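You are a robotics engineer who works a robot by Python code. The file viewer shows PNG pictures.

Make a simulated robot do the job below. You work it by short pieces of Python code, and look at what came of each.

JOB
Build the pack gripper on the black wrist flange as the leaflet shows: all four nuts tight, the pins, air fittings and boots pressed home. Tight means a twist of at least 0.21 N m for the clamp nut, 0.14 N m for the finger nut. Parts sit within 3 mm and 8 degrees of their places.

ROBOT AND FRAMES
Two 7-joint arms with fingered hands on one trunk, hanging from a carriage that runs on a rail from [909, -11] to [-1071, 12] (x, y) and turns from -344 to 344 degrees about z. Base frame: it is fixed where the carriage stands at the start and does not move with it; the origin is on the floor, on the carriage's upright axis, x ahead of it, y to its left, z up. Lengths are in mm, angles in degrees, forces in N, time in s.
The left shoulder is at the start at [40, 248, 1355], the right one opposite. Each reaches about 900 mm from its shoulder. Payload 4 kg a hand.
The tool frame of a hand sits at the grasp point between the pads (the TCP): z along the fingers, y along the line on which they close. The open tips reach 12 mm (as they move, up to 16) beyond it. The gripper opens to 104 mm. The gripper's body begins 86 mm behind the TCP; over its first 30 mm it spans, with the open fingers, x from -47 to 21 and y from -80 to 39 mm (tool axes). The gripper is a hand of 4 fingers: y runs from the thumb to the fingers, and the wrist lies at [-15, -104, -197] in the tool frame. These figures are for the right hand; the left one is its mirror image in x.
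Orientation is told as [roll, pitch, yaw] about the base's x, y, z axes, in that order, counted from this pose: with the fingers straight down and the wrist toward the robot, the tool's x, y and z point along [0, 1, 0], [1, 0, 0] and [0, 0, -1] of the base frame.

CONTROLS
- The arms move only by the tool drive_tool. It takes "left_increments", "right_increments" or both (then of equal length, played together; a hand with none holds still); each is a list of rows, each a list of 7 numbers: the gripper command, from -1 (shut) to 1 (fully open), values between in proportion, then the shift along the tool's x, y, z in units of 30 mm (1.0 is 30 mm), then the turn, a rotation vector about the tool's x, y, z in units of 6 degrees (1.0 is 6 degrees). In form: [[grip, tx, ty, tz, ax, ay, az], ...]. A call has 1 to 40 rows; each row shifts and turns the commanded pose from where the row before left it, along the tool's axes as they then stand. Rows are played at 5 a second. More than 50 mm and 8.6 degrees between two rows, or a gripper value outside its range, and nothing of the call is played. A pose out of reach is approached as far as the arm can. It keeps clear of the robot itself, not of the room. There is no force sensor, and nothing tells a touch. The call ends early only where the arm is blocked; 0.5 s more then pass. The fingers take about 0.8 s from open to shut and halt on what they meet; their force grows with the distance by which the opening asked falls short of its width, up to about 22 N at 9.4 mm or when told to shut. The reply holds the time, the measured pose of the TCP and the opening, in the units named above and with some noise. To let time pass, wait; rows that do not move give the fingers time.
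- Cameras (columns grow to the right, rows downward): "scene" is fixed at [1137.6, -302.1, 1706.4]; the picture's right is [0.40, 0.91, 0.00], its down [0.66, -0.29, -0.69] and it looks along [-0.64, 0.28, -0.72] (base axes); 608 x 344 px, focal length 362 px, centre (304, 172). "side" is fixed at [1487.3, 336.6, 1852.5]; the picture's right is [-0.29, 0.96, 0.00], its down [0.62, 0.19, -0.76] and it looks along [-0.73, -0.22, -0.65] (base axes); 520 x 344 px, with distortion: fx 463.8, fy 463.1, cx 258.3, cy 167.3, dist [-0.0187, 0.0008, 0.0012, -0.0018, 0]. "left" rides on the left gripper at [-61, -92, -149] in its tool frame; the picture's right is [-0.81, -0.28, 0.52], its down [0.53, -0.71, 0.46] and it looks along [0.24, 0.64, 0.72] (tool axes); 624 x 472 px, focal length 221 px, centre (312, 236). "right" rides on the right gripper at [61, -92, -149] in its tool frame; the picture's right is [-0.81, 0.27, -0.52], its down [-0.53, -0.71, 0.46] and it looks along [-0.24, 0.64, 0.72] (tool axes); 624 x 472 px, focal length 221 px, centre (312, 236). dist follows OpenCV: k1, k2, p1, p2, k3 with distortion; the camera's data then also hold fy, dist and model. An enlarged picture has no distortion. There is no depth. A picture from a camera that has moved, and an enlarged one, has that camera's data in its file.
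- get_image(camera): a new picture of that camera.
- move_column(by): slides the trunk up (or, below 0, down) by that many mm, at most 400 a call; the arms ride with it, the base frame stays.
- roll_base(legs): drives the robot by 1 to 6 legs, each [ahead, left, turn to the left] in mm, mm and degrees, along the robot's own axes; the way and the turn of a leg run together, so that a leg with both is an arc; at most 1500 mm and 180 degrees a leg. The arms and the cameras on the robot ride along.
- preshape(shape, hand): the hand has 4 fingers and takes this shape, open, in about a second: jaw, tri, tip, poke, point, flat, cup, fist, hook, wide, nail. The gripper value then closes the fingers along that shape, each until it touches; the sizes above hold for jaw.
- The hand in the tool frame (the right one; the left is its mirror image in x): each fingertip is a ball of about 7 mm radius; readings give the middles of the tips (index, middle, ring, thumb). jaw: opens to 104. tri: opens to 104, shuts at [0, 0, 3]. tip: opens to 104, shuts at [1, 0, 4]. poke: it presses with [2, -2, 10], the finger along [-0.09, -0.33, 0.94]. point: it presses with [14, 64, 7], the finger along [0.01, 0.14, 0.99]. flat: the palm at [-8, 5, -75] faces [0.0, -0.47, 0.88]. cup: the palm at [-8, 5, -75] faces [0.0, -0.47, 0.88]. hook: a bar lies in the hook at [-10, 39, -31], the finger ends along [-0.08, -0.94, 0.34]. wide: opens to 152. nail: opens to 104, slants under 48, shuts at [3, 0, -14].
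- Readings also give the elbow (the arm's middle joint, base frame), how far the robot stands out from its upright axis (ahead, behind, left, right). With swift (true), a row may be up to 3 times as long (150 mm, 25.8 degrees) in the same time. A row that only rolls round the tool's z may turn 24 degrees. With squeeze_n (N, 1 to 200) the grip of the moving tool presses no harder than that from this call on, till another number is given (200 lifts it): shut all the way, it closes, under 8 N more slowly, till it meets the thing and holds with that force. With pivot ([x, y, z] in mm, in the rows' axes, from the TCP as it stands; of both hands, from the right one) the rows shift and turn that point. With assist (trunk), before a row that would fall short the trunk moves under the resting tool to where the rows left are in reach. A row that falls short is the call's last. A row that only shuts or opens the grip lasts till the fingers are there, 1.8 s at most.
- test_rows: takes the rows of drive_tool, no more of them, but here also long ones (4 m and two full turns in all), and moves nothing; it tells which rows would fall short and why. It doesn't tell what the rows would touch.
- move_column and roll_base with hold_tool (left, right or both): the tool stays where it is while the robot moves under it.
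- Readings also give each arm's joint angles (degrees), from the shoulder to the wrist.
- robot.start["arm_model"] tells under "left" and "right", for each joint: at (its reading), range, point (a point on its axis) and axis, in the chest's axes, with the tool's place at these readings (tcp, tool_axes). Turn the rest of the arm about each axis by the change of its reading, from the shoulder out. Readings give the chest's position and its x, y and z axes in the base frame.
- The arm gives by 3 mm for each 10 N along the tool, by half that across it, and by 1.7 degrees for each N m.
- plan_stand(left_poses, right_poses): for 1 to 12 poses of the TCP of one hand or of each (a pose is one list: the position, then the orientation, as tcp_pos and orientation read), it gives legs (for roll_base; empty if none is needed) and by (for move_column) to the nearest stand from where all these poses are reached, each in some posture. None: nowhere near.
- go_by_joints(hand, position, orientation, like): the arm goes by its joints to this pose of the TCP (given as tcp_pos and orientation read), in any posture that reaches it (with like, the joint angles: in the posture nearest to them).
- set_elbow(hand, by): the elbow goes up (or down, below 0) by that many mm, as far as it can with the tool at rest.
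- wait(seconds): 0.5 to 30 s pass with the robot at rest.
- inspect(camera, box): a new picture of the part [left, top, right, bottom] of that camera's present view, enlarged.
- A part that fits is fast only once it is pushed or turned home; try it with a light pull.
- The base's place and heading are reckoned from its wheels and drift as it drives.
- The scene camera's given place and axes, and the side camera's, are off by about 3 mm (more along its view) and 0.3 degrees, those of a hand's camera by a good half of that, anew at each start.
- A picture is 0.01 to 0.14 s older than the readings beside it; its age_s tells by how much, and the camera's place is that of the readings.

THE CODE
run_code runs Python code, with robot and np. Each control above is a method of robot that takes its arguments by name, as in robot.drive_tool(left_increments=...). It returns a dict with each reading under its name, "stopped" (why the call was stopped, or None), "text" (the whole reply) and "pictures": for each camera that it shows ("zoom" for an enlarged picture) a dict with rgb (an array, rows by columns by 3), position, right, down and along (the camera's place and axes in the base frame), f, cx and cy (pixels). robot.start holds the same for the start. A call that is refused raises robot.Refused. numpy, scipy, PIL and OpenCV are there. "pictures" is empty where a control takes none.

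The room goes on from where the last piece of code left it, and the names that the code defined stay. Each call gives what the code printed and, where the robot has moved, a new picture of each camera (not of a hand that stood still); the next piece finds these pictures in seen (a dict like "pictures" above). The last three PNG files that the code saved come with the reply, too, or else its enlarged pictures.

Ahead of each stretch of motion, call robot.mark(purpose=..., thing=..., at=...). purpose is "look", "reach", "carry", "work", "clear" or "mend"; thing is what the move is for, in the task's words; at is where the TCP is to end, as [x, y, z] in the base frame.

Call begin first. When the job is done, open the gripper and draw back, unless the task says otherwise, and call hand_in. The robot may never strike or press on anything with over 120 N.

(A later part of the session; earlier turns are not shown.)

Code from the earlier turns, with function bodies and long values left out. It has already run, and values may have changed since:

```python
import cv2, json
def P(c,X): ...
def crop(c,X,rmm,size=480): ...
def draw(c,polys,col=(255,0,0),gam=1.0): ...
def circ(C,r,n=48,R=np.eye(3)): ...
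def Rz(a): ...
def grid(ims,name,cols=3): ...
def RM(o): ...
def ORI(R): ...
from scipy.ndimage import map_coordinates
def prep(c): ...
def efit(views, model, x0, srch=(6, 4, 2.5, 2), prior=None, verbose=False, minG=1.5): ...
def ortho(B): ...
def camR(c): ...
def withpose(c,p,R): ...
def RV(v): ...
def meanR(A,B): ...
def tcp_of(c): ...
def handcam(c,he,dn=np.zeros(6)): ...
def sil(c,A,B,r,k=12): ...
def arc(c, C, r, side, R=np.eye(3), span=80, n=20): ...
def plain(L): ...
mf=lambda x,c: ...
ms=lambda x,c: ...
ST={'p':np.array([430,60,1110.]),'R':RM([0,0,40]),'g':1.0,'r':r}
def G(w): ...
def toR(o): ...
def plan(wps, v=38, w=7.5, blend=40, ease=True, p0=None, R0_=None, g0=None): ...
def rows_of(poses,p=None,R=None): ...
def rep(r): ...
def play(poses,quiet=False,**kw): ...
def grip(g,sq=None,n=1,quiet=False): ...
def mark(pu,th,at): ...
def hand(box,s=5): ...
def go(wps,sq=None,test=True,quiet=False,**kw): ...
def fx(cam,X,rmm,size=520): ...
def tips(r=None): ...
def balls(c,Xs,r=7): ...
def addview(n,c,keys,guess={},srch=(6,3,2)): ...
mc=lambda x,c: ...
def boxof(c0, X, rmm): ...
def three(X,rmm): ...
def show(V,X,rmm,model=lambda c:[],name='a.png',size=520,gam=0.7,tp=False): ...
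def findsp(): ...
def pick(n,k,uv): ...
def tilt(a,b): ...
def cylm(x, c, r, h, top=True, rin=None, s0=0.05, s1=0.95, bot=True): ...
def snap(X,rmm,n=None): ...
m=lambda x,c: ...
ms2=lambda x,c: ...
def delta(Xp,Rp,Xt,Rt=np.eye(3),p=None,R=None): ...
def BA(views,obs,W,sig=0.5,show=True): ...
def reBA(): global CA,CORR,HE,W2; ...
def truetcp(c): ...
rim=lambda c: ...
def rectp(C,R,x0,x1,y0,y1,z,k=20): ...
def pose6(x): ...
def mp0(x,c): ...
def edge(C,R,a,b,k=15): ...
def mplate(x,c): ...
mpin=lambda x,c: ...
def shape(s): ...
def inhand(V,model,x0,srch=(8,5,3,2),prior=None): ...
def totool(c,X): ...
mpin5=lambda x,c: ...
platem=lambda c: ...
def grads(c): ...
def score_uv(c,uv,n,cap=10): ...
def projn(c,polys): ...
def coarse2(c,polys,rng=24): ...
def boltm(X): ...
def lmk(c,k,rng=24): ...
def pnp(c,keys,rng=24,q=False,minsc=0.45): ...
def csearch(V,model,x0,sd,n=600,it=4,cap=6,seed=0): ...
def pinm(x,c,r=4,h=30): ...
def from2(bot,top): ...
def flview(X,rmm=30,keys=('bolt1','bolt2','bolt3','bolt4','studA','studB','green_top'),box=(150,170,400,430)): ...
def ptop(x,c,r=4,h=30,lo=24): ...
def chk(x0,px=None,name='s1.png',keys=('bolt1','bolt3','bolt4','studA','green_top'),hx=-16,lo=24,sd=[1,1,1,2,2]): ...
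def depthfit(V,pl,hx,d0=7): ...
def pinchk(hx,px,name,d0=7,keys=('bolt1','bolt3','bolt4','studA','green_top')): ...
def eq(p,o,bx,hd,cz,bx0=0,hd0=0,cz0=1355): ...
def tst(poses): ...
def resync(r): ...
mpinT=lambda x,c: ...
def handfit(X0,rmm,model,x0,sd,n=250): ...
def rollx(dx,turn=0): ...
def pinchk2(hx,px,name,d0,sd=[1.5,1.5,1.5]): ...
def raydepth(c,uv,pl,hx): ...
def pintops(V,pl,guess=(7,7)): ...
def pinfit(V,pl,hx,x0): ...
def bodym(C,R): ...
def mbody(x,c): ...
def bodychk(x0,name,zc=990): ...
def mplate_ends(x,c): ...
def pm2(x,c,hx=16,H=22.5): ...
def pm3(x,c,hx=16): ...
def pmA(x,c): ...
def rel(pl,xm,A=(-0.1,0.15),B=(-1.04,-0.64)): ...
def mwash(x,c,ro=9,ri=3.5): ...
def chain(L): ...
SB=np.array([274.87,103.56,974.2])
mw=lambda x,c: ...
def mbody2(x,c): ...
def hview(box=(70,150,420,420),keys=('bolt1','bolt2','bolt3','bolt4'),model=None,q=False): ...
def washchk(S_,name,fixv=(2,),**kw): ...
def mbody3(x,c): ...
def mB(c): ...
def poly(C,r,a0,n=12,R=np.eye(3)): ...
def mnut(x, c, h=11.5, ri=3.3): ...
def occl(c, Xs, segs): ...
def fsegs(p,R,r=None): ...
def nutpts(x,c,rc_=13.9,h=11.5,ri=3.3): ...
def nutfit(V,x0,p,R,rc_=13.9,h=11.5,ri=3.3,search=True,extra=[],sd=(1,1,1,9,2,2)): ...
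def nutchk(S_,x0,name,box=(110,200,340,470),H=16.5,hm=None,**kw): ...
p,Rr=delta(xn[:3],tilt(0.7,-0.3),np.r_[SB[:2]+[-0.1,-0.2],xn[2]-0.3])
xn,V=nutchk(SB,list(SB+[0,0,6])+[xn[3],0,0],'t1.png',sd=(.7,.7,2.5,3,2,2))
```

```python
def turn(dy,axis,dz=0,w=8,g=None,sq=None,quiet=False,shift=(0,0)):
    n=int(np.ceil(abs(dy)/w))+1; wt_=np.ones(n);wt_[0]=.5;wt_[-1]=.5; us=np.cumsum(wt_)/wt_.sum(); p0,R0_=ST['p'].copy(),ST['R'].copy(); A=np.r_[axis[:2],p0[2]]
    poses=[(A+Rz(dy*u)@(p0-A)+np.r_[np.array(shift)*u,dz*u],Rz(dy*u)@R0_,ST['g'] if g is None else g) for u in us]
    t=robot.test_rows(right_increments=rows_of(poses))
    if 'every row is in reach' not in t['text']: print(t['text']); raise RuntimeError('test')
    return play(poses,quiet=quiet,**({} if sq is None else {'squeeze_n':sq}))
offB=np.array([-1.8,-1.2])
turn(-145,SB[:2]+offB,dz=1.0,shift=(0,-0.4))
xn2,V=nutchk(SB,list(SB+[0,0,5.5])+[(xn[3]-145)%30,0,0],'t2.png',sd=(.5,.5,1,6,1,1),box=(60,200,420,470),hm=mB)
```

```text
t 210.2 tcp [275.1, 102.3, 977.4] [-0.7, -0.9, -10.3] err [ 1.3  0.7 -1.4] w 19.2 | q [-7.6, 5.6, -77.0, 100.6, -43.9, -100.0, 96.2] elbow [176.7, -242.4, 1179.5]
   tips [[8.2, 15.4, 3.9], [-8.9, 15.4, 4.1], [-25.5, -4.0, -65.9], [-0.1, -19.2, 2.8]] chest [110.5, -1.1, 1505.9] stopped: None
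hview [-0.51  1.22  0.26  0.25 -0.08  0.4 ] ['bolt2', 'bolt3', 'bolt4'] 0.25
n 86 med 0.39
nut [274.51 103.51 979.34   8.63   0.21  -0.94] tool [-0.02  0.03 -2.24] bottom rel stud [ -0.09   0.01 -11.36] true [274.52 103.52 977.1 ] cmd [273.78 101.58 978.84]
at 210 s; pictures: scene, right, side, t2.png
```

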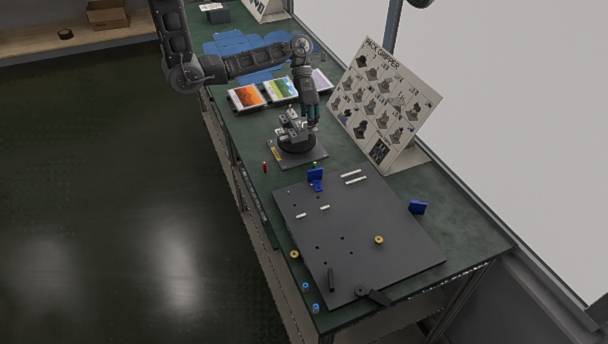

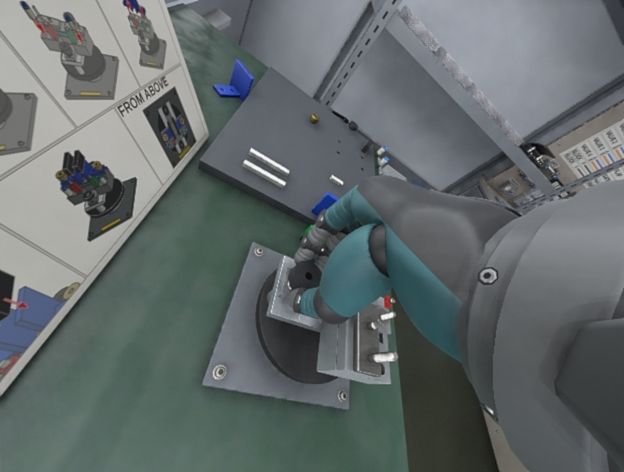

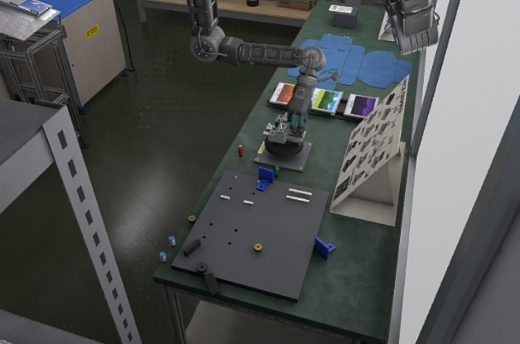

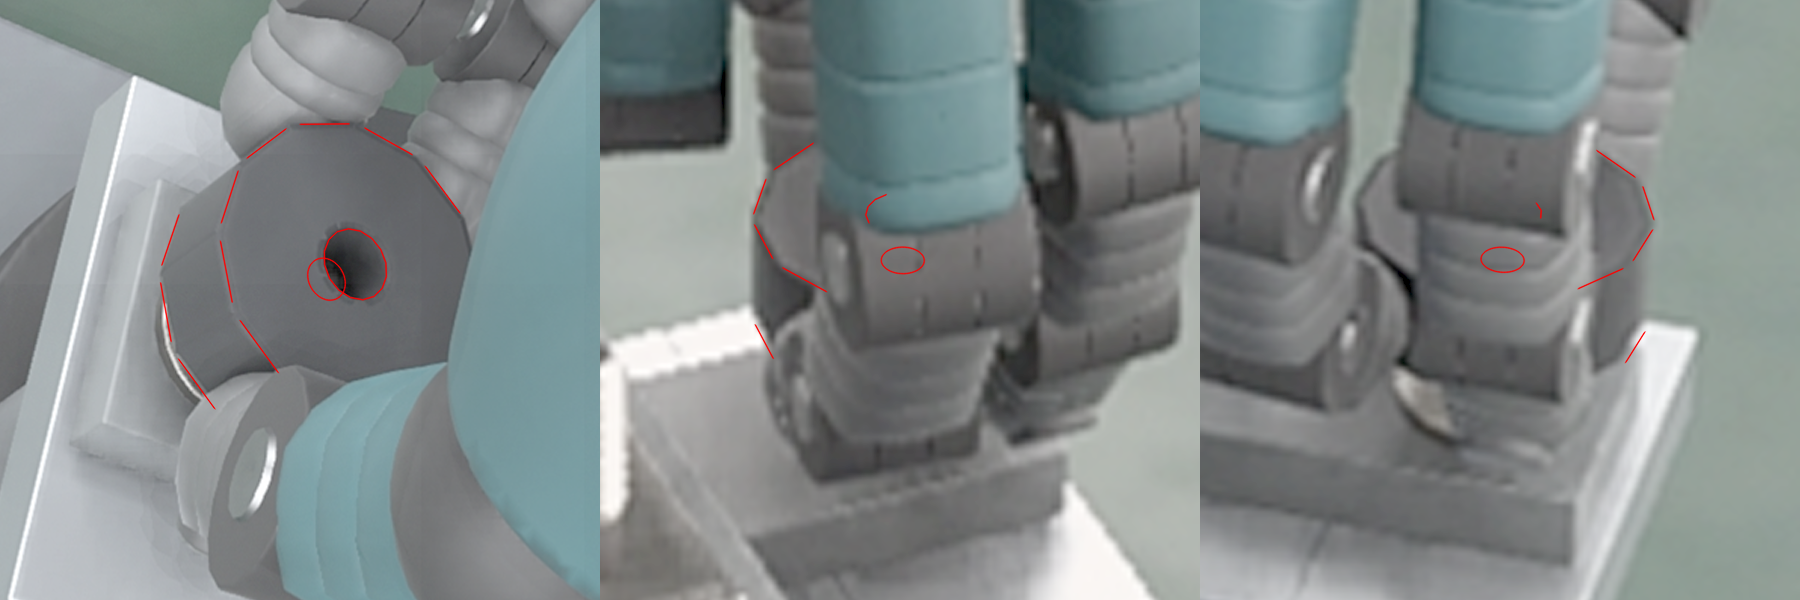

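```python
def yawnow(): return float(ORI(ST['R'])[2])
def rolls(dy,w=16):
    n=int(np.ceil(abs(dy)/w))+1; wt_=np.ones(n);wt_[0]=.5;wt_[-1]=.5; us=np.cumsum(wt_)/wt_.sum(); return us*dy
def rewind(y1,p1,wopen,lift=5,w=16,quiet=True):
    y0=yawnow(); p0=ST['p'].copy(); g=G(wopen); pu=np.r_[p1[:2],p1[2]+lift]
    play([(p0,ST['R'],g)],quiet=True,squeeze_n=200); print('open',ST['r']['right_fingertips'])
    poses=[(pu,toR(y0),g)]+[(pu,toR(y0+d),g) for d in rolls(y1-y0,w)]+([(np.array(p1,float),toR(y1),g)] if lift else [])
    t=robot.test_rows(right_increments=rows_of(poses))
    if 'every row is in reach' not in t['text']: print(t['text']); raise RuntimeError('test')
    return play(poses,quiet=quiet)
yb=133.6  # faces at 23.6+30k
p1=np.r_[SB[:2]+[-1.8,-1.2],979.3-1.5+2.7]
rewind(143.6,p1,35,quiet=False)
xn2,V=nutchk(SB,list(SB+[0,0,5.1])+[8.6,0,0],'t1.png',sd=(.4,.4,.5,8,1,1))
```

```text
open [[8.4, 24.9, 3.8], [-8.6, 24.8, 4.3], [-24.7, -7.6, -55.8], [0.4, -25.7, 2.7]]
t 214.5 tcp [275.9, 103.7, 976.2] [-0.2, 0.2, 143.1] err [ 2.8  1.3 -4.3] w 36.3 | q [65.5, 14.6, -123.7, 104.1, 79.6, -29.6, -42.2] elbow [499.9, -217.3, 1356.2]
   tips [[8.5, 24.0, 4.5], [-8.6, 24.8, 4.3], [-24.7, -7.6, -55.8], [0.4, -25.7, 2.7]] chest [110.3, -0.8, 1507.0] stopped: None
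hview [-0.97 -1.4   0.4  -0.06 -0.04  0.09] ['bolt2', 'bolt3', 'bolt4'] 0.41
n 144 med 0.5
nut [274.8  103.64 979.94   8.8   -0.71  -0.22] tool [-1.29  0.19 -2.56] bottom rel stud [ -0.01  -0.13 -10.76] true [274.2  102.48 977.37] cmd [273.07 102.36 980.5 ]
at 214 s; pictures: scene, right, side, t1.png
```

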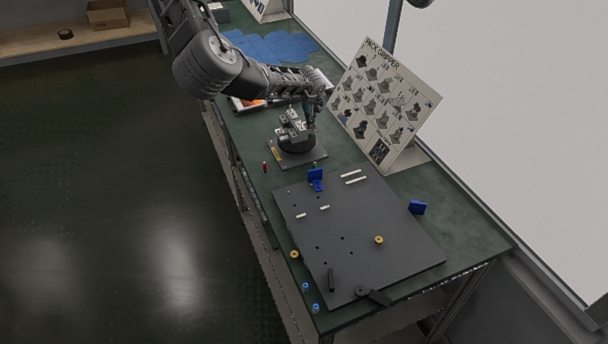

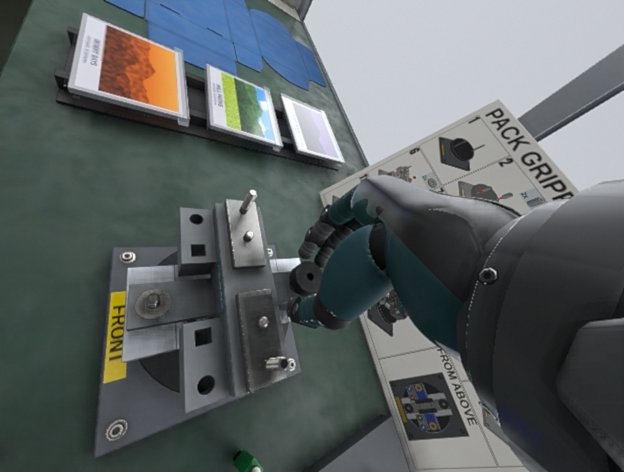

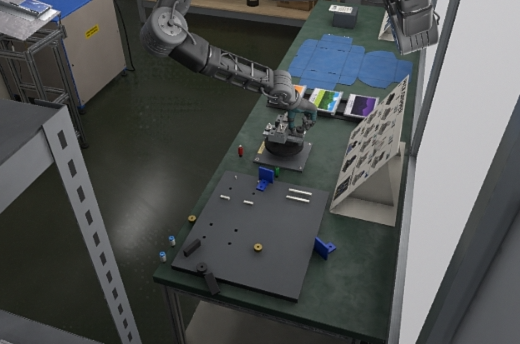

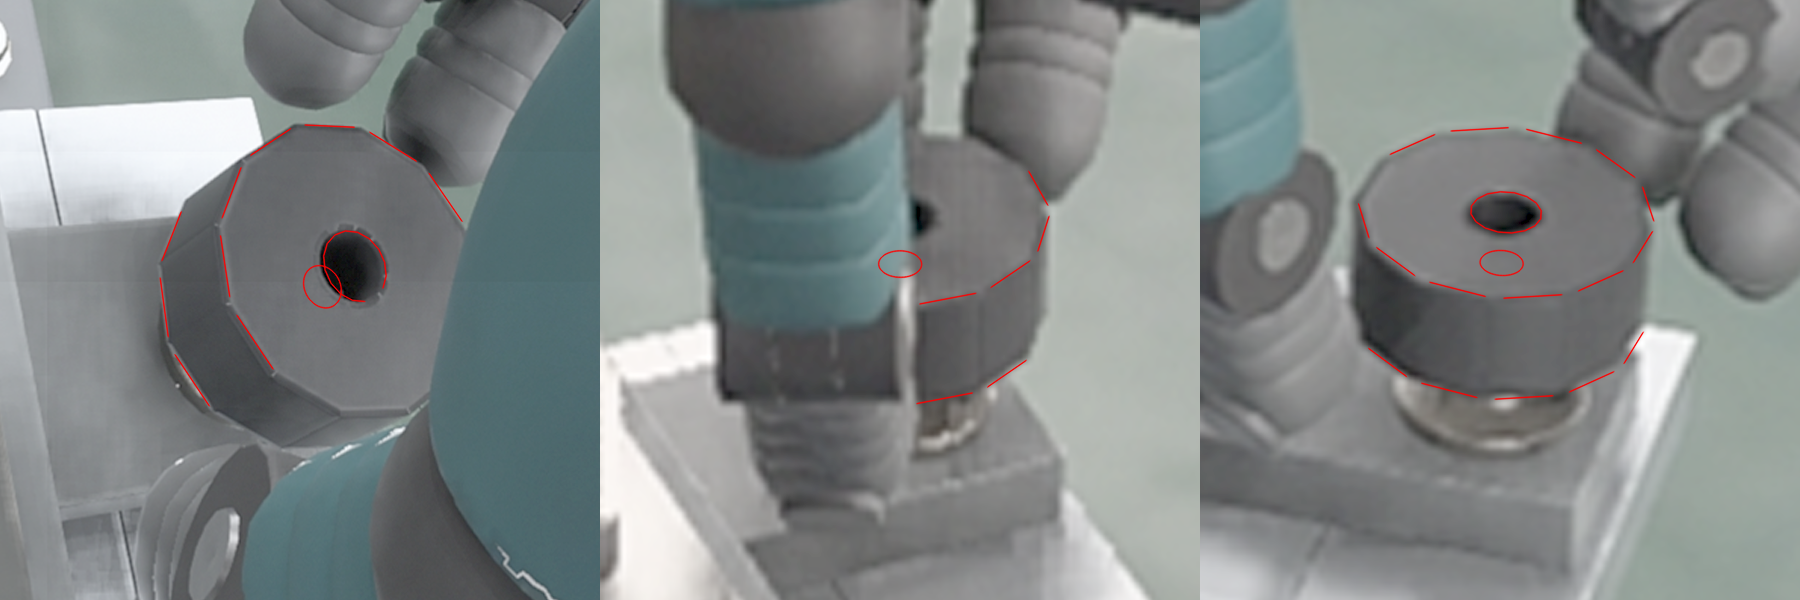

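```python
def stroke(y1,sq=12,w=12,quiet=True):
    y0=yawnow(); p0=ST['p'].copy()
    grip(-1,sq,quiet=True); w0=ST['r']['right_grip_width']
    poses=[(p0,toR(y0+d),-1) for d in rolls(y1-y0,w)]
    t=robot.test_rows(right_increments=rows_of(poses))
    if 'every row is in reach' not in t['text']: print(t['text']); raise RuntimeError('test')
    r=play(poses,quiet=True); print('stroke t',r['clock'],'w',w0,r['right_grip_width'],'ori',r['right_orientation'],'err',np.round(np.array(r['right_tcp_pos'])-p0,1),'tips',[r['right_fingertips'][k] for k in(0,1,3)],'q',r['right_joint angles'])
def nutq(S_,z0,a0,cams=('side',),name=None,**kw):
    X=np.r_[S_[:2],z0]; V=[fx(k,X,40) for k in('scene','side')]
    r=ST['r']; p_,R_=np.array(r['right_tcp_pos']),RM(r['right_orientation']); segs=fsegs(p_,R_)
    full=lambda y:[S_[0],S_[1],y[0],y[1],0,0]
    def mk(y):
        for c in V:
            L=nutpts(full(y),c,**kw); M=np.array([l.mean(0) for l in L]); hid=occl(c,M,segs); v=c['position']-X; v[2]=0; v/=np.linalg.norm(v)
            for i in range(12,24):
                n=M[i]-X;n[2]=0; hid[i]|=(n@v)/np.linalg.norm(n)<0.2
            c['vis']=~hid
    mdl=lambda y,c:[(l,4 if len(l)==2 else 1) for l,ok in zip(nutpts(full(y),c,**kw),c['vis']) if ok]
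    y=np.array([z0,a0]); mk(y); VV=[c for c in V if c['vis'].sum()>=3]
    y=csearch(VV,mdl,y,[0.4,9],n=120,it=3); mk(y); VV=[c for c in V if c['vis'].sum()>=3]; y=efit(VV,mdl,y,(3,2,2),minG=0.8); y[1]%=30
    if name: show(V,X-[0,0,8],25,lambda c:mdl(y,c),name=name,size=600,gam=0.55)
    print('nut z,ang',y); return y
y=nutq(SB,979.9,8.8)
pB=np.array([273.3,103.0,980.7])
go([(pB,None)],v=3,quiet=True)
for i in range(2):
    stroke(143.6-150); pB[2]-=0.42
    rewind(143.6,pB,35); y=nutq(SB,y[0]-0.42,y[1],name='t2.png' if i else None)
```

```text
nut z,ang [979.82  13.32]
stroke t 219.6 w 20.9 20.2 ori [0.2, 0.0, -6.5] err [ 2.8  0.  -4. ] tips [[9.2, 14.7, 4.6], [-9.6, 14.9, 2.6], [0.6, -19.1, 2.3]] q [-6.7, 7.7, -77.8, 102.6, -42.0, -97.8, 94.5]
open [[9.1, 25.3, 4.4], [-8.6, 24.1, 4.1], [-25.3, -6.6, -56.2], [-0.1, -26.7, 2.4]]
nut z,ang [979.46  12.36]
stroke t 228.3 w 20.0 19.7 ori [0.1, -0.5, -6.4] err [ 2.6  0.  -2.9] tips [[9.0, 15.6, 4.0], [-8.7, 12.5, 2.2], [-1.1, -19.8, 1.9]] q [-6.6, 7.8, -78.0, 102.4, -42.3, -97.8, 94.7]
open [[9.3, 24.9, 4.6], [-8.7, 25.0, 3.4], [-24.9, -7.1, -56.2], [0.7, -25.5, 2.1]]
nut z,ang [979.02  16.95]
at 233 s; pictures: scene, side, t2.png
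```

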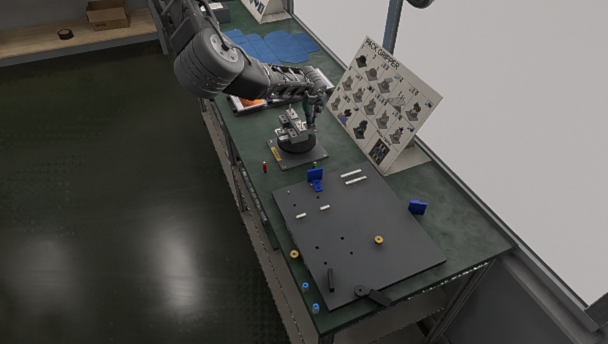

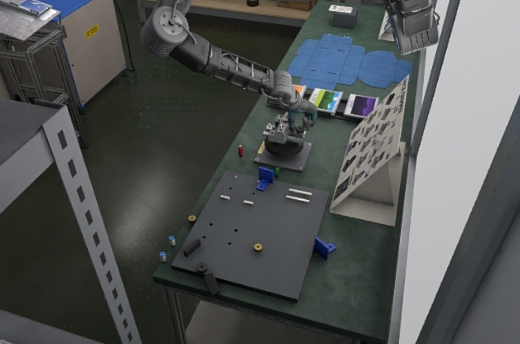

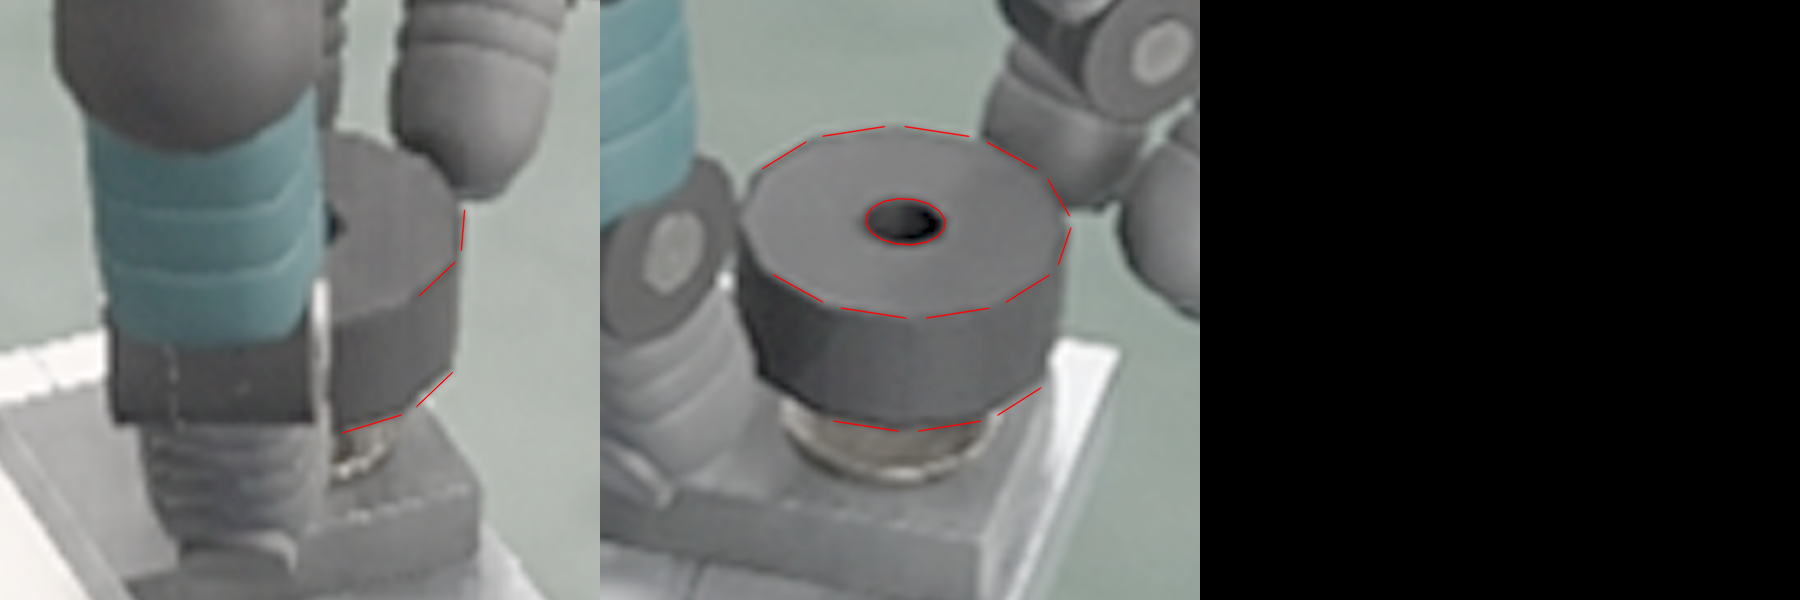

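```python
for i in range(5):
    stroke(143.6-150,w=15); pB[2]-=0.42
    rewind(143.6,pB,35,w=19); y0_=y; y=nutq(SB,y[0]-0.42,y[1],name='t1.png')
    if y0_[0]-y[0]<0.2: print('no progress'); break
```

```text
stroke t 236.5 w 21.2 18.2 ori [0.4, -0.3, -6.7] err [ 2.9  0.4 -3.3] tips [[8.7, 16.5, 3.8], [-8.3, 15.0, 4.1], [0.4, -19.0, 3.3]] q [-7.0, 7.6, -77.7, 102.5, -42.5, -97.5, 94.7]
open [[8.4, 25.4, 4.0], [-9.1, 25.5, 3.0], [-25.3, -6.9, -55.9], [-0.4, -26.3, 3.6]]
nut z,ang [978.53   0.3 ]
stroke t 244.7 w 21.3 20.4 ori [0.3, 0.1, -7.0] err [ 2.1  0.2 -2.3] tips [[9.1, 15.6, 2.9], [-8.9, 15.1, 3.9], [0.1, -17.9, 2.8]] q [-6.5, 7.7, -78.0, 102.5, -41.7, -97.9, 95.1]
open [[9.0, 24.8, 4.2], [-9.4, 24.8, 3.1], [-25.0, -6.3, -55.8], [-0.4, -26.0, 3.2]]
nut z,ang [978.21  24.06]
stroke t 252.4 w 20.7 20.3 ori [0.5, -0.2, -6.6] err [ 2.  -0.4 -3.5] tips [[8.9, 16.9, 4.5], [-10.4, 13.9, 3.6], [-1.4, -20.0, 1.7]] q [-6.6, 7.8, -77.9, 102.6, -42.0, -97.6, 94.8]
open [[9.2, 24.5, 4.4], [-8.4, 25.1, 2.7], [-25.3, -7.3, -55.6], [0.5, -25.7, 2.7]]
nut z,ang [977.8   23.93]
stroke t 260.4 w 21.4 19.4 ori [0.3, -0.2, -6.8] err [ 0.9 -0.2 -3.4] tips [[8.4, 16.8, 4.6], [-8.7, 14.4, 3.3], [0.3, -18.1, 3.7]] q [-8.0, 7.4, -76.7, 102.4, -43.3, -96.7, 94.1]
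open [[8.2, 24.6, 3.7], [-8.4, 23.9, 3.9], [-25.2, -7.6, -55.6], [0.2, -25.7, 3.1]]
nut z,ang [977.38  25.41]
stroke t 268.4 w 18.4 18.2 ori [0.1, -0.2, -6.8] err [ 2.1 -0.8 -1. ] tips [[9.1, 17.0, 3.2], [-9.7, 14.3, 4.7], [0.2, -18.4, 3.3]] q [-7.9, 7.3, -76.8, 102.4, -43.2, -97.2, 93.9]
open [[7.7, 25.5, 3.4], [-8.2, 24.5, 4.0], [-26.2, -6.2, -55.6], [0.7, -26.5, 2.5]]
nut z,ang [977.06   0.15]
at 273 s; pictures: scene, side, t1.png
```

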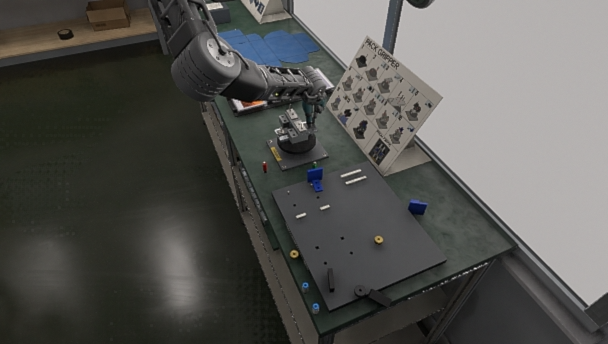

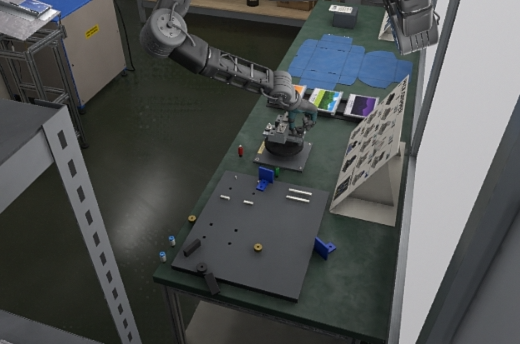

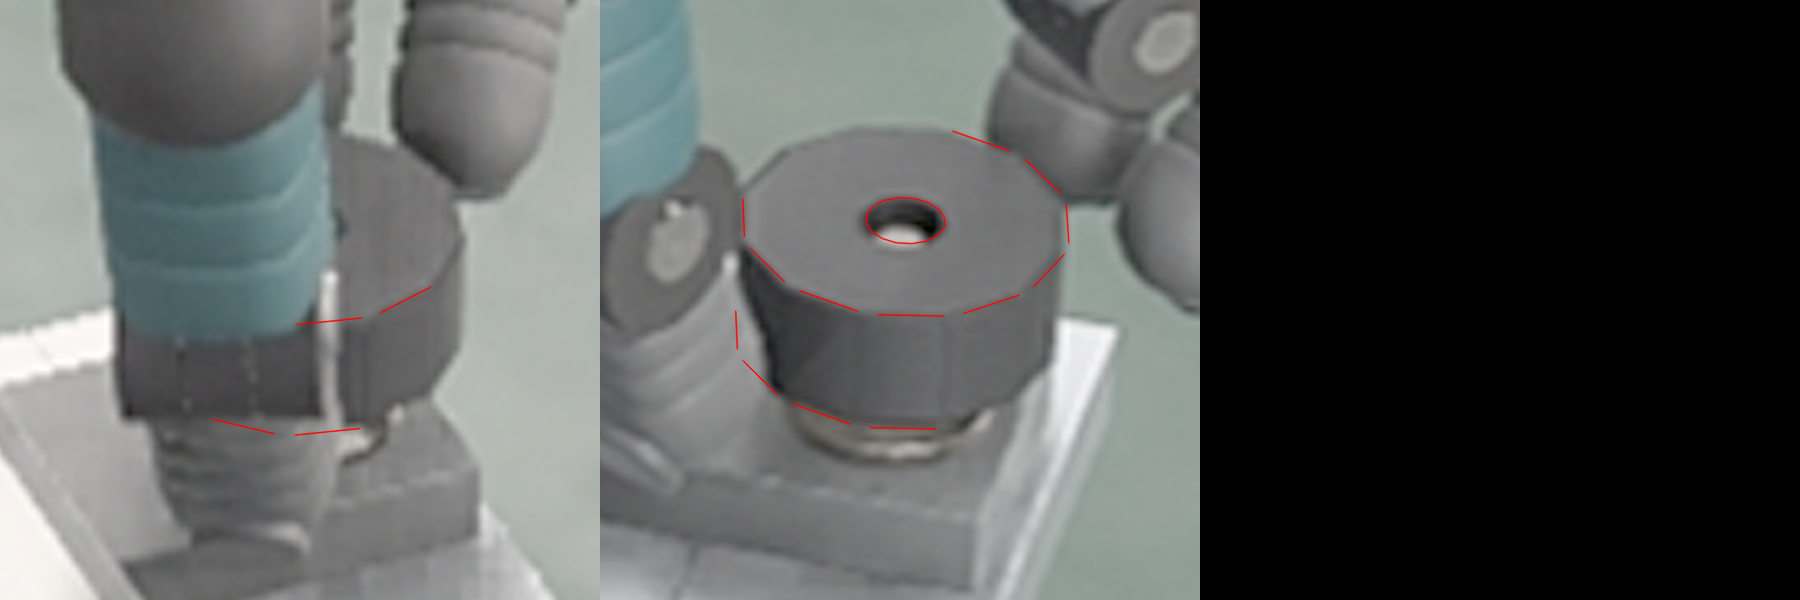

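```python
stroke(143.6-150,w=15); pB[2]-=0.42
rewind(135,pB+[0.2,0.2,0],35,w=19); y=nutq(SB,y[0]-0.42,y[1])
xn2,V=nutchk(SB,list(SB[:2])+[y[0],y[1],0,0],'t2.png',sd=(.3,.3,.3,8,.5,.5))
```

```text
stroke t 276.3 w 21.7 21.0 ori [0.2, -0.2, -6.9] err [ 2.3  0.9 -3.7] tips [[8.6, 15.6, 2.8], [-9.2, 16.3, 4.2], [0.2, -18.4, 2.9]] q [-7.8, 7.3, -76.9, 102.1, -43.0, -97.0, 94.2]
open [[8.3, 23.5, 4.7], [-9.6, 24.1, 4.1], [-24.8, -6.4, -56.2], [-0.2, -25.6, 3.3]]
nut z,ang [976.66   1.27]
hview [-0.16  0.14 -0.42 -0.2  -0.14  0.08] ['bolt1', 'bolt2'] 0.41
n 155 med 0.64
nut [274.7  103.81 976.69   2.48  -1.14   0.01] tool [ 0.33 -0.27 -1.61] bottom rel stud [ -0.17  -0.08 -14.  ] true [274.76 104.23 975.08] cmd [273.5  103.2  977.34]
at 280 s; pictures: scene, right, side, t2.png
```

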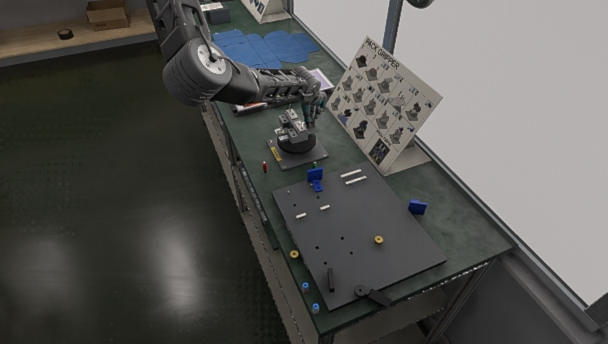

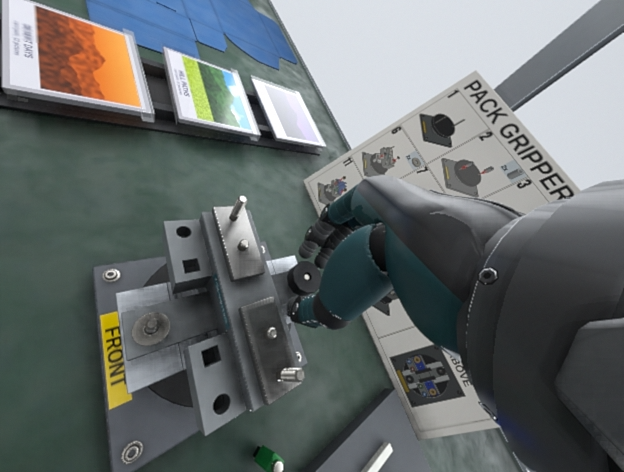

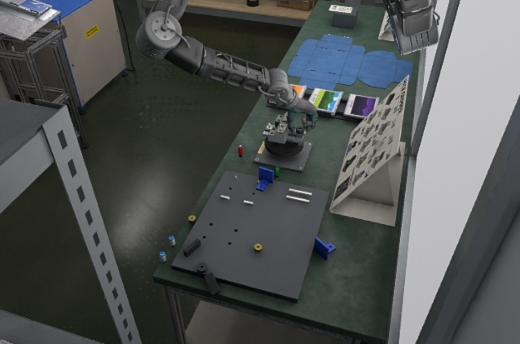

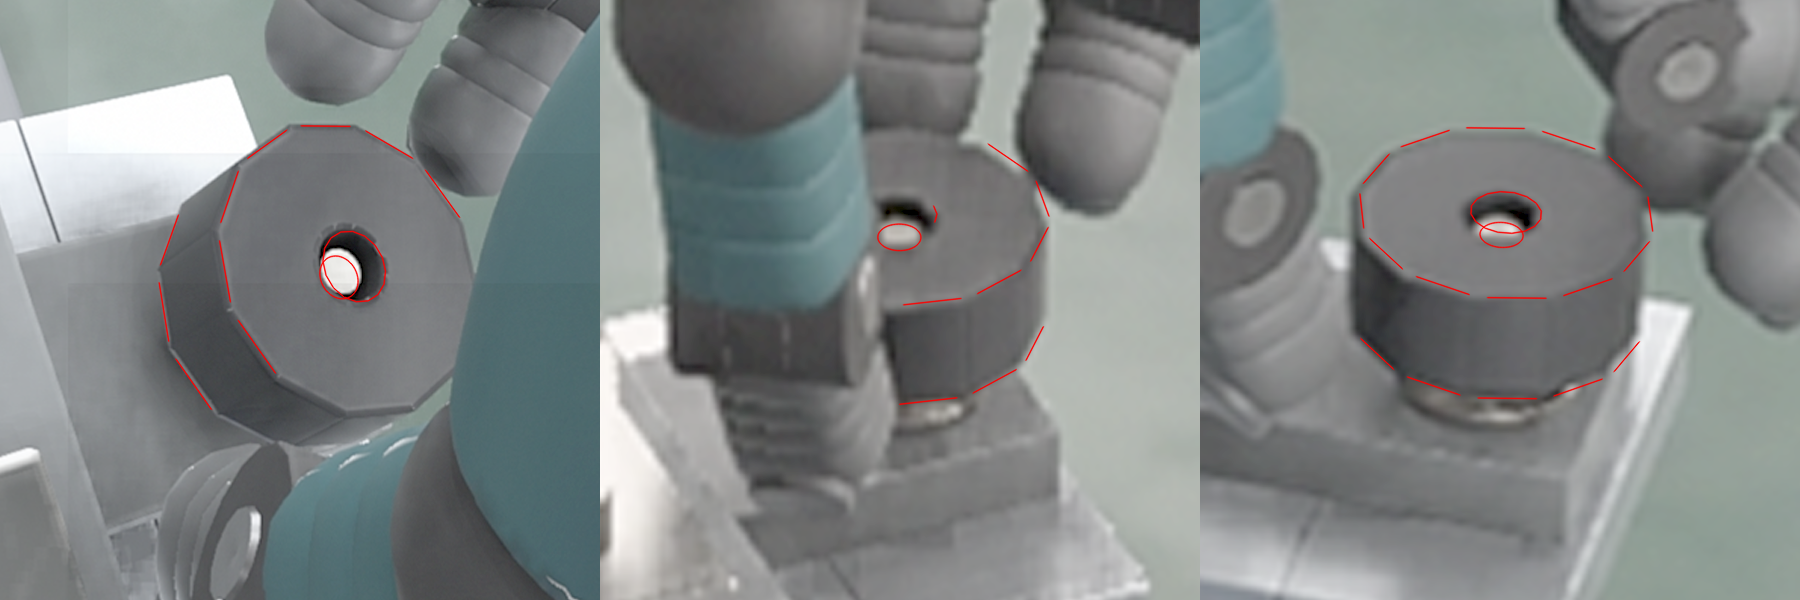

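```python
def nutrel(x0t,a0,name=None,rc_=13.9,h=11.5,ri=3.3):
    # nut angle (base, mod 30) from the hand camera alone
    c=hand([262,238,350,318],6); p_,R_=truetcp(c); X=p_+R_@np.array(x0t)
    segs=fsegs(p_,R_); full=lambda y:list(y[:4])+[0,0]
    def mk(y):
        L=nutpts(full(y),c,rc_,h,ri); M=np.array([l.mean(0) for l in L]); hid=occl(c,M,segs); v=c['position']-X; v[2]=0; v/=np.linalg.norm(v)
        for i in range(12,24):
            n=M[i]-X;n[2]=0; hid[i]|=(n@v)/np.linalg.norm(n)<0.2
        c['vis']=~hid
    mdl=lambda y,c:[(l,4 if len(l)==2 else 1) for l,ok in zip(nutpts(full(y),c,rc_,h,ri),c['vis']) if ok]
    best=None
    for da in(-10,0,10):
        y=np.r_[X,a0+da]; mk(y); y=csearch([c],mdl,y,[.8,.8,.5,3],n=100,it=3); mk(y); y=efit([c],mdl,y,(4,3,2),minG=0.8,prior=[3,3,1,30])
        sc=score_uv(c,*projn(c,mdl(y,c)),cap=6).mean()
        if best is None or sc>best[0]: best=(sc,y,c['vis'].copy())
    y=best[1]; c['vis']=best[2]; a=a0+((y[3]-a0+15)%30-15)
    return a,R_.T@(y[:3]-p_),draw(crop(c,X-[0,0,4],24,420),plain(mdl(y,c)),gam=0.5)
def seg(dy,w=11):
    y0=yawnow(); p0=ST['p'].copy(); return play([(p0,toR(y0+d),-1) for d in rolls(dy,w)],quiet=True)
def tinfo(r): return 'ori %s w %s tips %s'%(r['right_orientation'],r['right_grip_width'],[r['right_fingertips'][k] for k in(0,1,3)])
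grip(-1,200,quiet=True); ims=[]
a,xt,im=nutrel([0.3,-0.3,-1.8],2.5); ims.append(im); print(round(a,1),xt,tinfo(ST['r'])); lag0=a-yawnow()
for dy in(-44,-33,-22,-22,-20):
    r=seg(dy); a,xt,im=nutrel(xt,a+dy+3); ims.append(im); lag=a-yawnow()-lag0; print(dy,'nut',round(a,1),'lag',round(lag,1),xt,tinfo(r))
    if lag>7: break
grid(ims,'t1.png',3)
```

```text
1.9 [-0.2   1.69  1.1 ] ori [-0.4, 0.1, 134.7] w 20.0 tips [[8.7, 15.9, 2.3], [-8.4, 15.2, 3.7], [-0.1, -18.2, 2.6]]
-44 nut -43.8 lag -1.7 [0.37 1.46 1.2 ] ori [-0.1, -0.1, 90.8] w 17.8 tips [[8.7, 15.9, 2.3], [-8.3, 14.2, 3.6], [-0.8, -18.2, 3.0]]
-33 nut -78.5 lag -3.4 [1.04 1.63 1.41] ori [-0.4, -0.1, 57.8] w 17.3 tips [[9.3, 15.9, 4.0], [-8.3, 14.2, 3.6], [-0.2, -17.7, 3.4]]
-22 nut -100.7 lag -3.6 [0.94 1.42 1.23] ori [-0.1, 0.0, 35.6] w 17.4 tips [[9.2, 15.8, 3.7], [-8.3, 14.2, 3.6], [-0.2, -17.7, 3.4]]
-22 nut -121.6 lag -2.5 [1.18 0.95 0.42] ori [-0.3, -0.1, 13.9] w 17.4 tips [[9.2, 15.8, 3.7], [-8.3, 14.2, 3.6], [-0.2, -17.7, 3.4]]
-20 nut -124.5 lag 14.6 [ 1.39 -0.11 -1.09] ori [0.1, -0.4, -6.0] w 17.3 tips [[9.2, 15.8, 3.7], [-8.3, 14.2, 3.6], [-1.3, -17.7, 2.5]]
at 288 s; pictures: scene, right, side, t1.png
```

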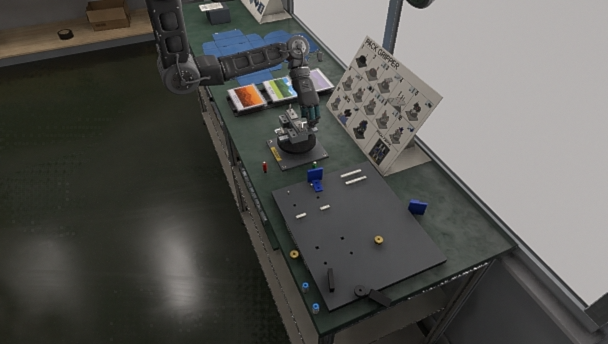

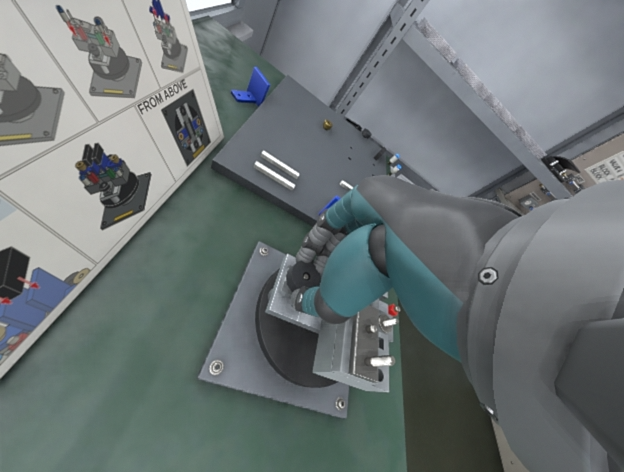

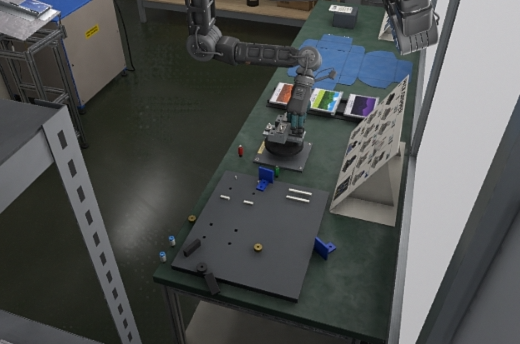

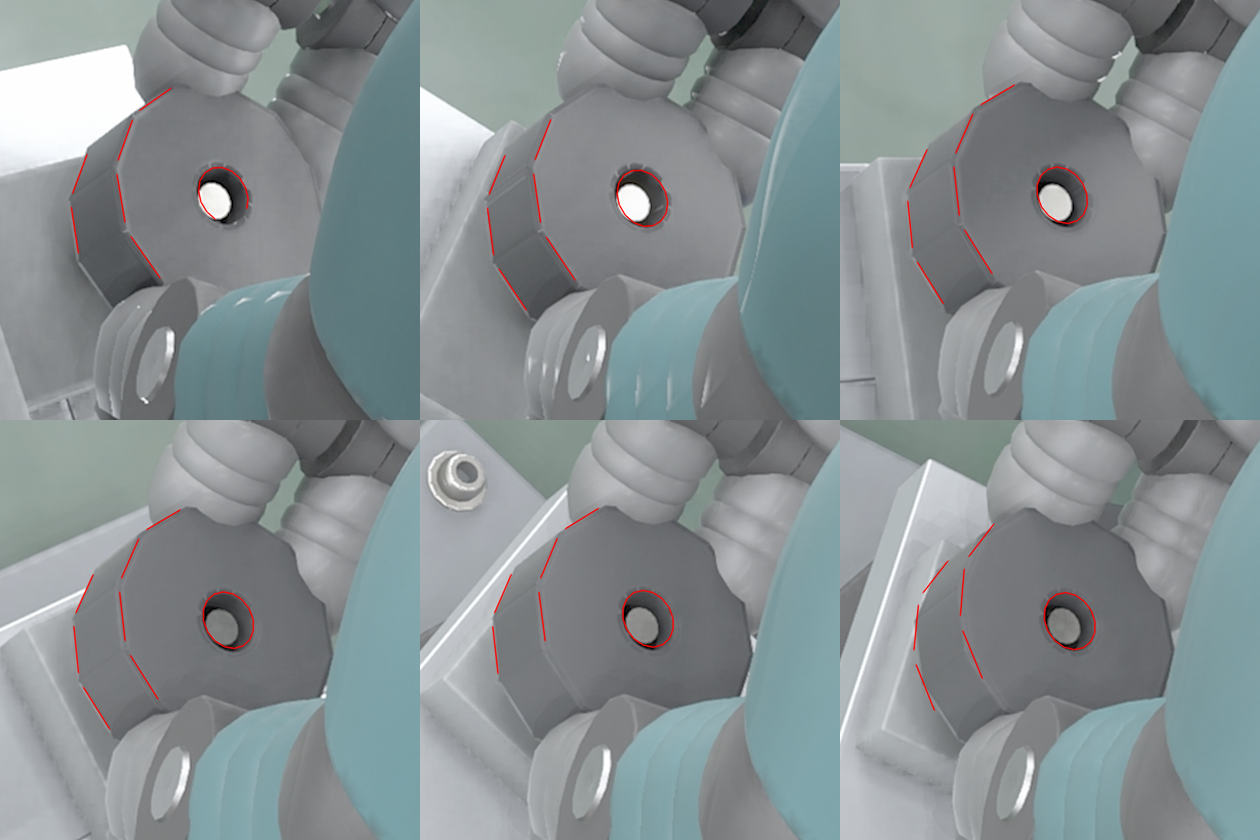

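```python
def nutang(xt,rc_=13.9,h=11.5,sec=((-35,35),),sec2=((-12,48),),c=None):
    # angle of the knurl's corners in the tool frame (about tool -z, from tool +x), by edge score on fixed sectors
    c=c or hand([262,238,350,318],6); p_,R_=truetcp(c); g=cv2.GaussianBlur((255*(c['rgb'].astype(np.float32).mean(2)/255)**0.5),(0,0),1.2)
    gx=cv2.Sobel(g,cv2.CV_32F,1,0)/8; gy=cv2.Sobel(g,cv2.CV_32F,0,1)/8
    ri_=rc_*np.cos(np.radians(15))
    def pts(a,x,ss,dz):
        th=np.concatenate([np.arange(s0,s1,1.0) for s0,s1 in ss]); k=np.floor((th-a)/30); ph=a+30*k+15; r=ri_/np.cos(np.radians(th-ph))
        Q=np.stack([r*np.cos(np.radians(th)),-r*np.sin(np.radians(th)),0*th+dz],1)+x; Tn=np.stack([-np.sin(np.radians(ph)),-np.cos(np.radians(ph)),0*th],1)
        return p_+Q@R_.T,Tn@R_.T
    def sc(y):
        s=0
        for ss,dz in((sec,0),(sec2,h)):
            X,Tn=pts(y[3],y[:3],ss,dz); uv=P(c,X); t=P(c,X+Tn*.05)-uv; t/=np.linalg.norm(t,axis=1)[:,None]
            v=np.abs(map_coordinates(gx,[uv[:,1]-.5,uv[:,0]-.5],order=1)*t[:,1]-map_coordinates(gy,[uv[:,1]-.5,uv[:,0]-.5],order=1)*t[:,0]); s+=np.minimum(v,5).mean()
        X=p_+circ(y[:3],3.35,24)@R_.T; uv=P(c,X); s+=0.7*np.minimum(np.hypot(map_coordinates(gx,[uv[:,1]-.5,uv[:,0]-.5],order=1),map_coordinates(gy,[uv[:,1]-.5,uv[:,0]-.5],order=1)),5).mean()
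        return s
    from scipy.optimize import minimize
    cand=[]
    for a in np.arange(0,30,2.5):
        for dx in np.arange(-2,2.1,.4):
            for dy in np.arange(-2,2.1,.4): y=np.r_[xt[0]+dx,xt[1]+dy,xt[2],a]; cand.append((sc(y),y))
    cand.sort(key=lambda t:-t[0]); best=None
    for s,y in cand[:5]:
        so=minimize(lambda y:-sc(y),y,method='Nelder-Mead',options=dict(initial_simplex=np.vstack([y,y+np.diag([.3,.3,.5,2])]),maxfev=250))
        if best is None or so.fun<best.fun: best=so
    y=best.x; im=draw(crop(c,p_+R_@(np.array(xt)+[0,0,4]),22,420),[pts(y[3],y[:3],sec,0)[0],pts(y[3],y[:3],sec2,h)[0]],gam=0.5)
    return y[3]%30,y[:3],im
a,xt,im=nutang([0.8,0,-1.5],sec=((-50,35),),sec2=((-12,38),)); print(a,xt); ims=[im]
rewind(137,pB+[0.2,0.2,-0.3],35,w=19); y=nutq(SB,976.3,10)
grip(-1,200,quiet=True)
NA=lambda xt:nutang(xt,sec=((-50,35),),sec2=((-12,38),))
a0,xt,im=NA([0.3,0,-1.8]); ims.append(im); print(round(a0,1),xt,tinfo(ST['r'])); lag=0; ap=a0
for dy in(-22,-22,-22,-22):
    r=seg(dy); a,xt_,im=NA([0.5,0,-1.8]); ims.append(im); lag+=(a-ap+6)%30-6; ap=a; print(dy,'ang',round(a,1),'lag',round(lag,1),xt_,tinfo(r))
    if lag>6: break
grid(ims,'t2.png',3)
```

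```text
17.821530479011592 [0.48 1.57 1.56]
open [[9.1, 24.6, 4.1], [-7.7, 25.4, 4.3], [-25.1, -6.9, -56.1], [0.0, -25.8, 2.6]]
nut z,ang [976.26   6.  ]
22.0 [ 0.98  0.5  -1.3 ] ori [-0.1, 0.3, 136.6] w 17.6 tips [[8.7, 16.5, 4.5], [-8.8, 14.8, 2.5], [0.5, -16.6, 3.9]]
-22 ang 25.0 lag 3.0 [-0.33  0.57 -0.21] ori [-0.1, 0.1, 114.7] w 17.6 tips [[8.7, 16.5, 4.5], [-9.5, 13.8, 3.7], [-1.1, -17.5, 1.7]]
-22 ang 24.5 lag 2.5 [ 0.18 -0.02 -0.91] ori [-0.1, 0.0, 92.9] w 17.2 tips [[8.7, 16.5, 4.5], [-8.6, 13.7, 3.2], [-2.1, -18.6, 2.7]]
-22 ang 29.4 lag 7.4 [ 0.25  0.56 -0.95] ori [-0.3, 0.1, 71.0] w 16.5 tips [[8.4, 15.4, 4.5], [-8.6, 15.0, 4.0], [-3.2, -18.3, 2.3]]
at 296 s; pictures: scene, right, side, t2.png
```

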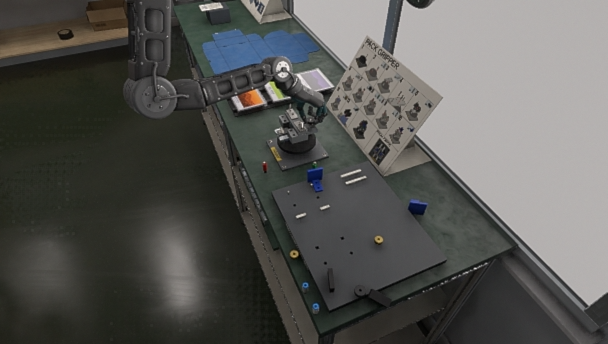

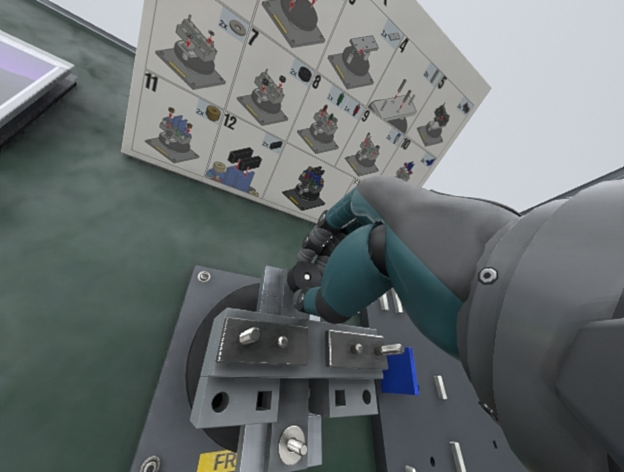

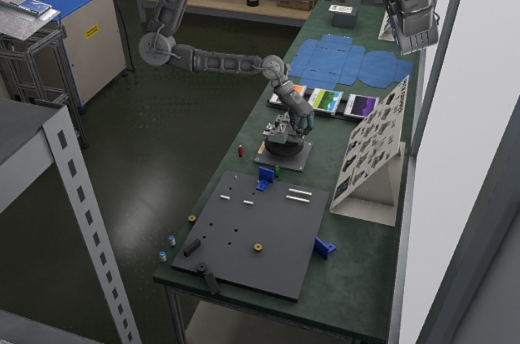

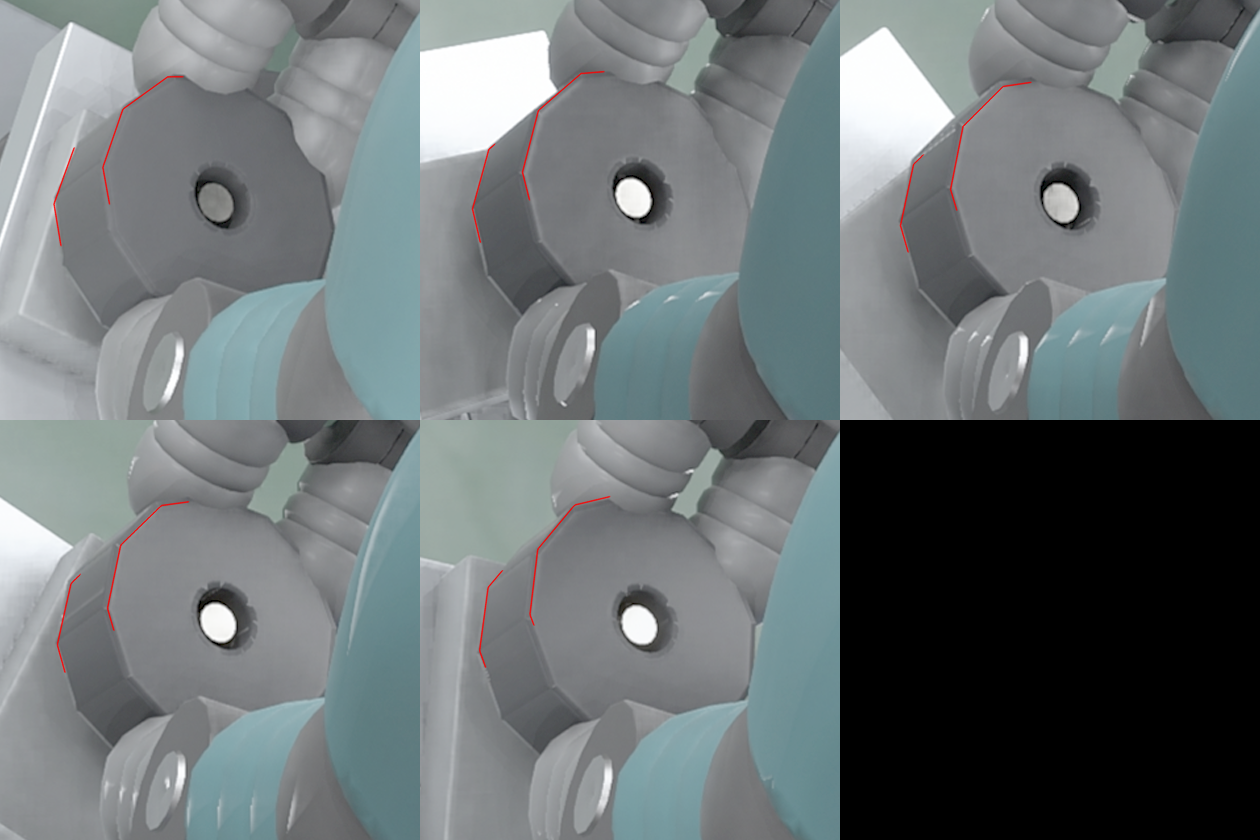

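```python
ims=[]
NA=lambda xt:nutang(xt,sec=((-40,50),),sec2=((-8,48),))
for dy in(-14,-14,-14):
    r=seg(dy,w=7); a,xt_,im=NA([0.5,0,-1.5]); ims.append(im); d=(a-ap+6)%30-6; lag+=d; ap=a; print(dy,'ang',round(a,1),'lag',round(lag,1),xt_,tinfo(r),np.round(np.array(r['right_tcp_pos'])-ST['p'],1))
    if d>11: break
grid(ims,'t1.png',3)
```

```text
-14 ang 1.2 lag 9.2 [0.07 1.38 0.56] ori [-0.3, -0.3, 57.3] w 17.2 tips [[9.3, 14.1, 3.2], [-7.8, 15.6, 4.4], [-1.7, -17.8, 1.4]] [ 2.1  1.  -2.7]
-14 ang 3.1 lag 11.1 [-0.55  2.92  3.59] ori [-0.1, -0.1, 43.3] w 16.7 tips [[9.3, 14.1, 3.2], [-7.8, 15.6, 4.4], [-2.0, -17.5, 3.4]] [ 2.1  0.6 -2.5]
-14 ang 5.0 lag 13.0 [0.12 1.51 1.79] ori [-0.1, -0.1, 29.5] w 16.7 tips [[9.3, 14.1, 3.2], [-7.8, 15.6, 4.4], [-2.0, -17.5, 3.4]] [ 2.  -0.5 -2.2]
at 299 s; pictures: scene, right, side, t1.png
```

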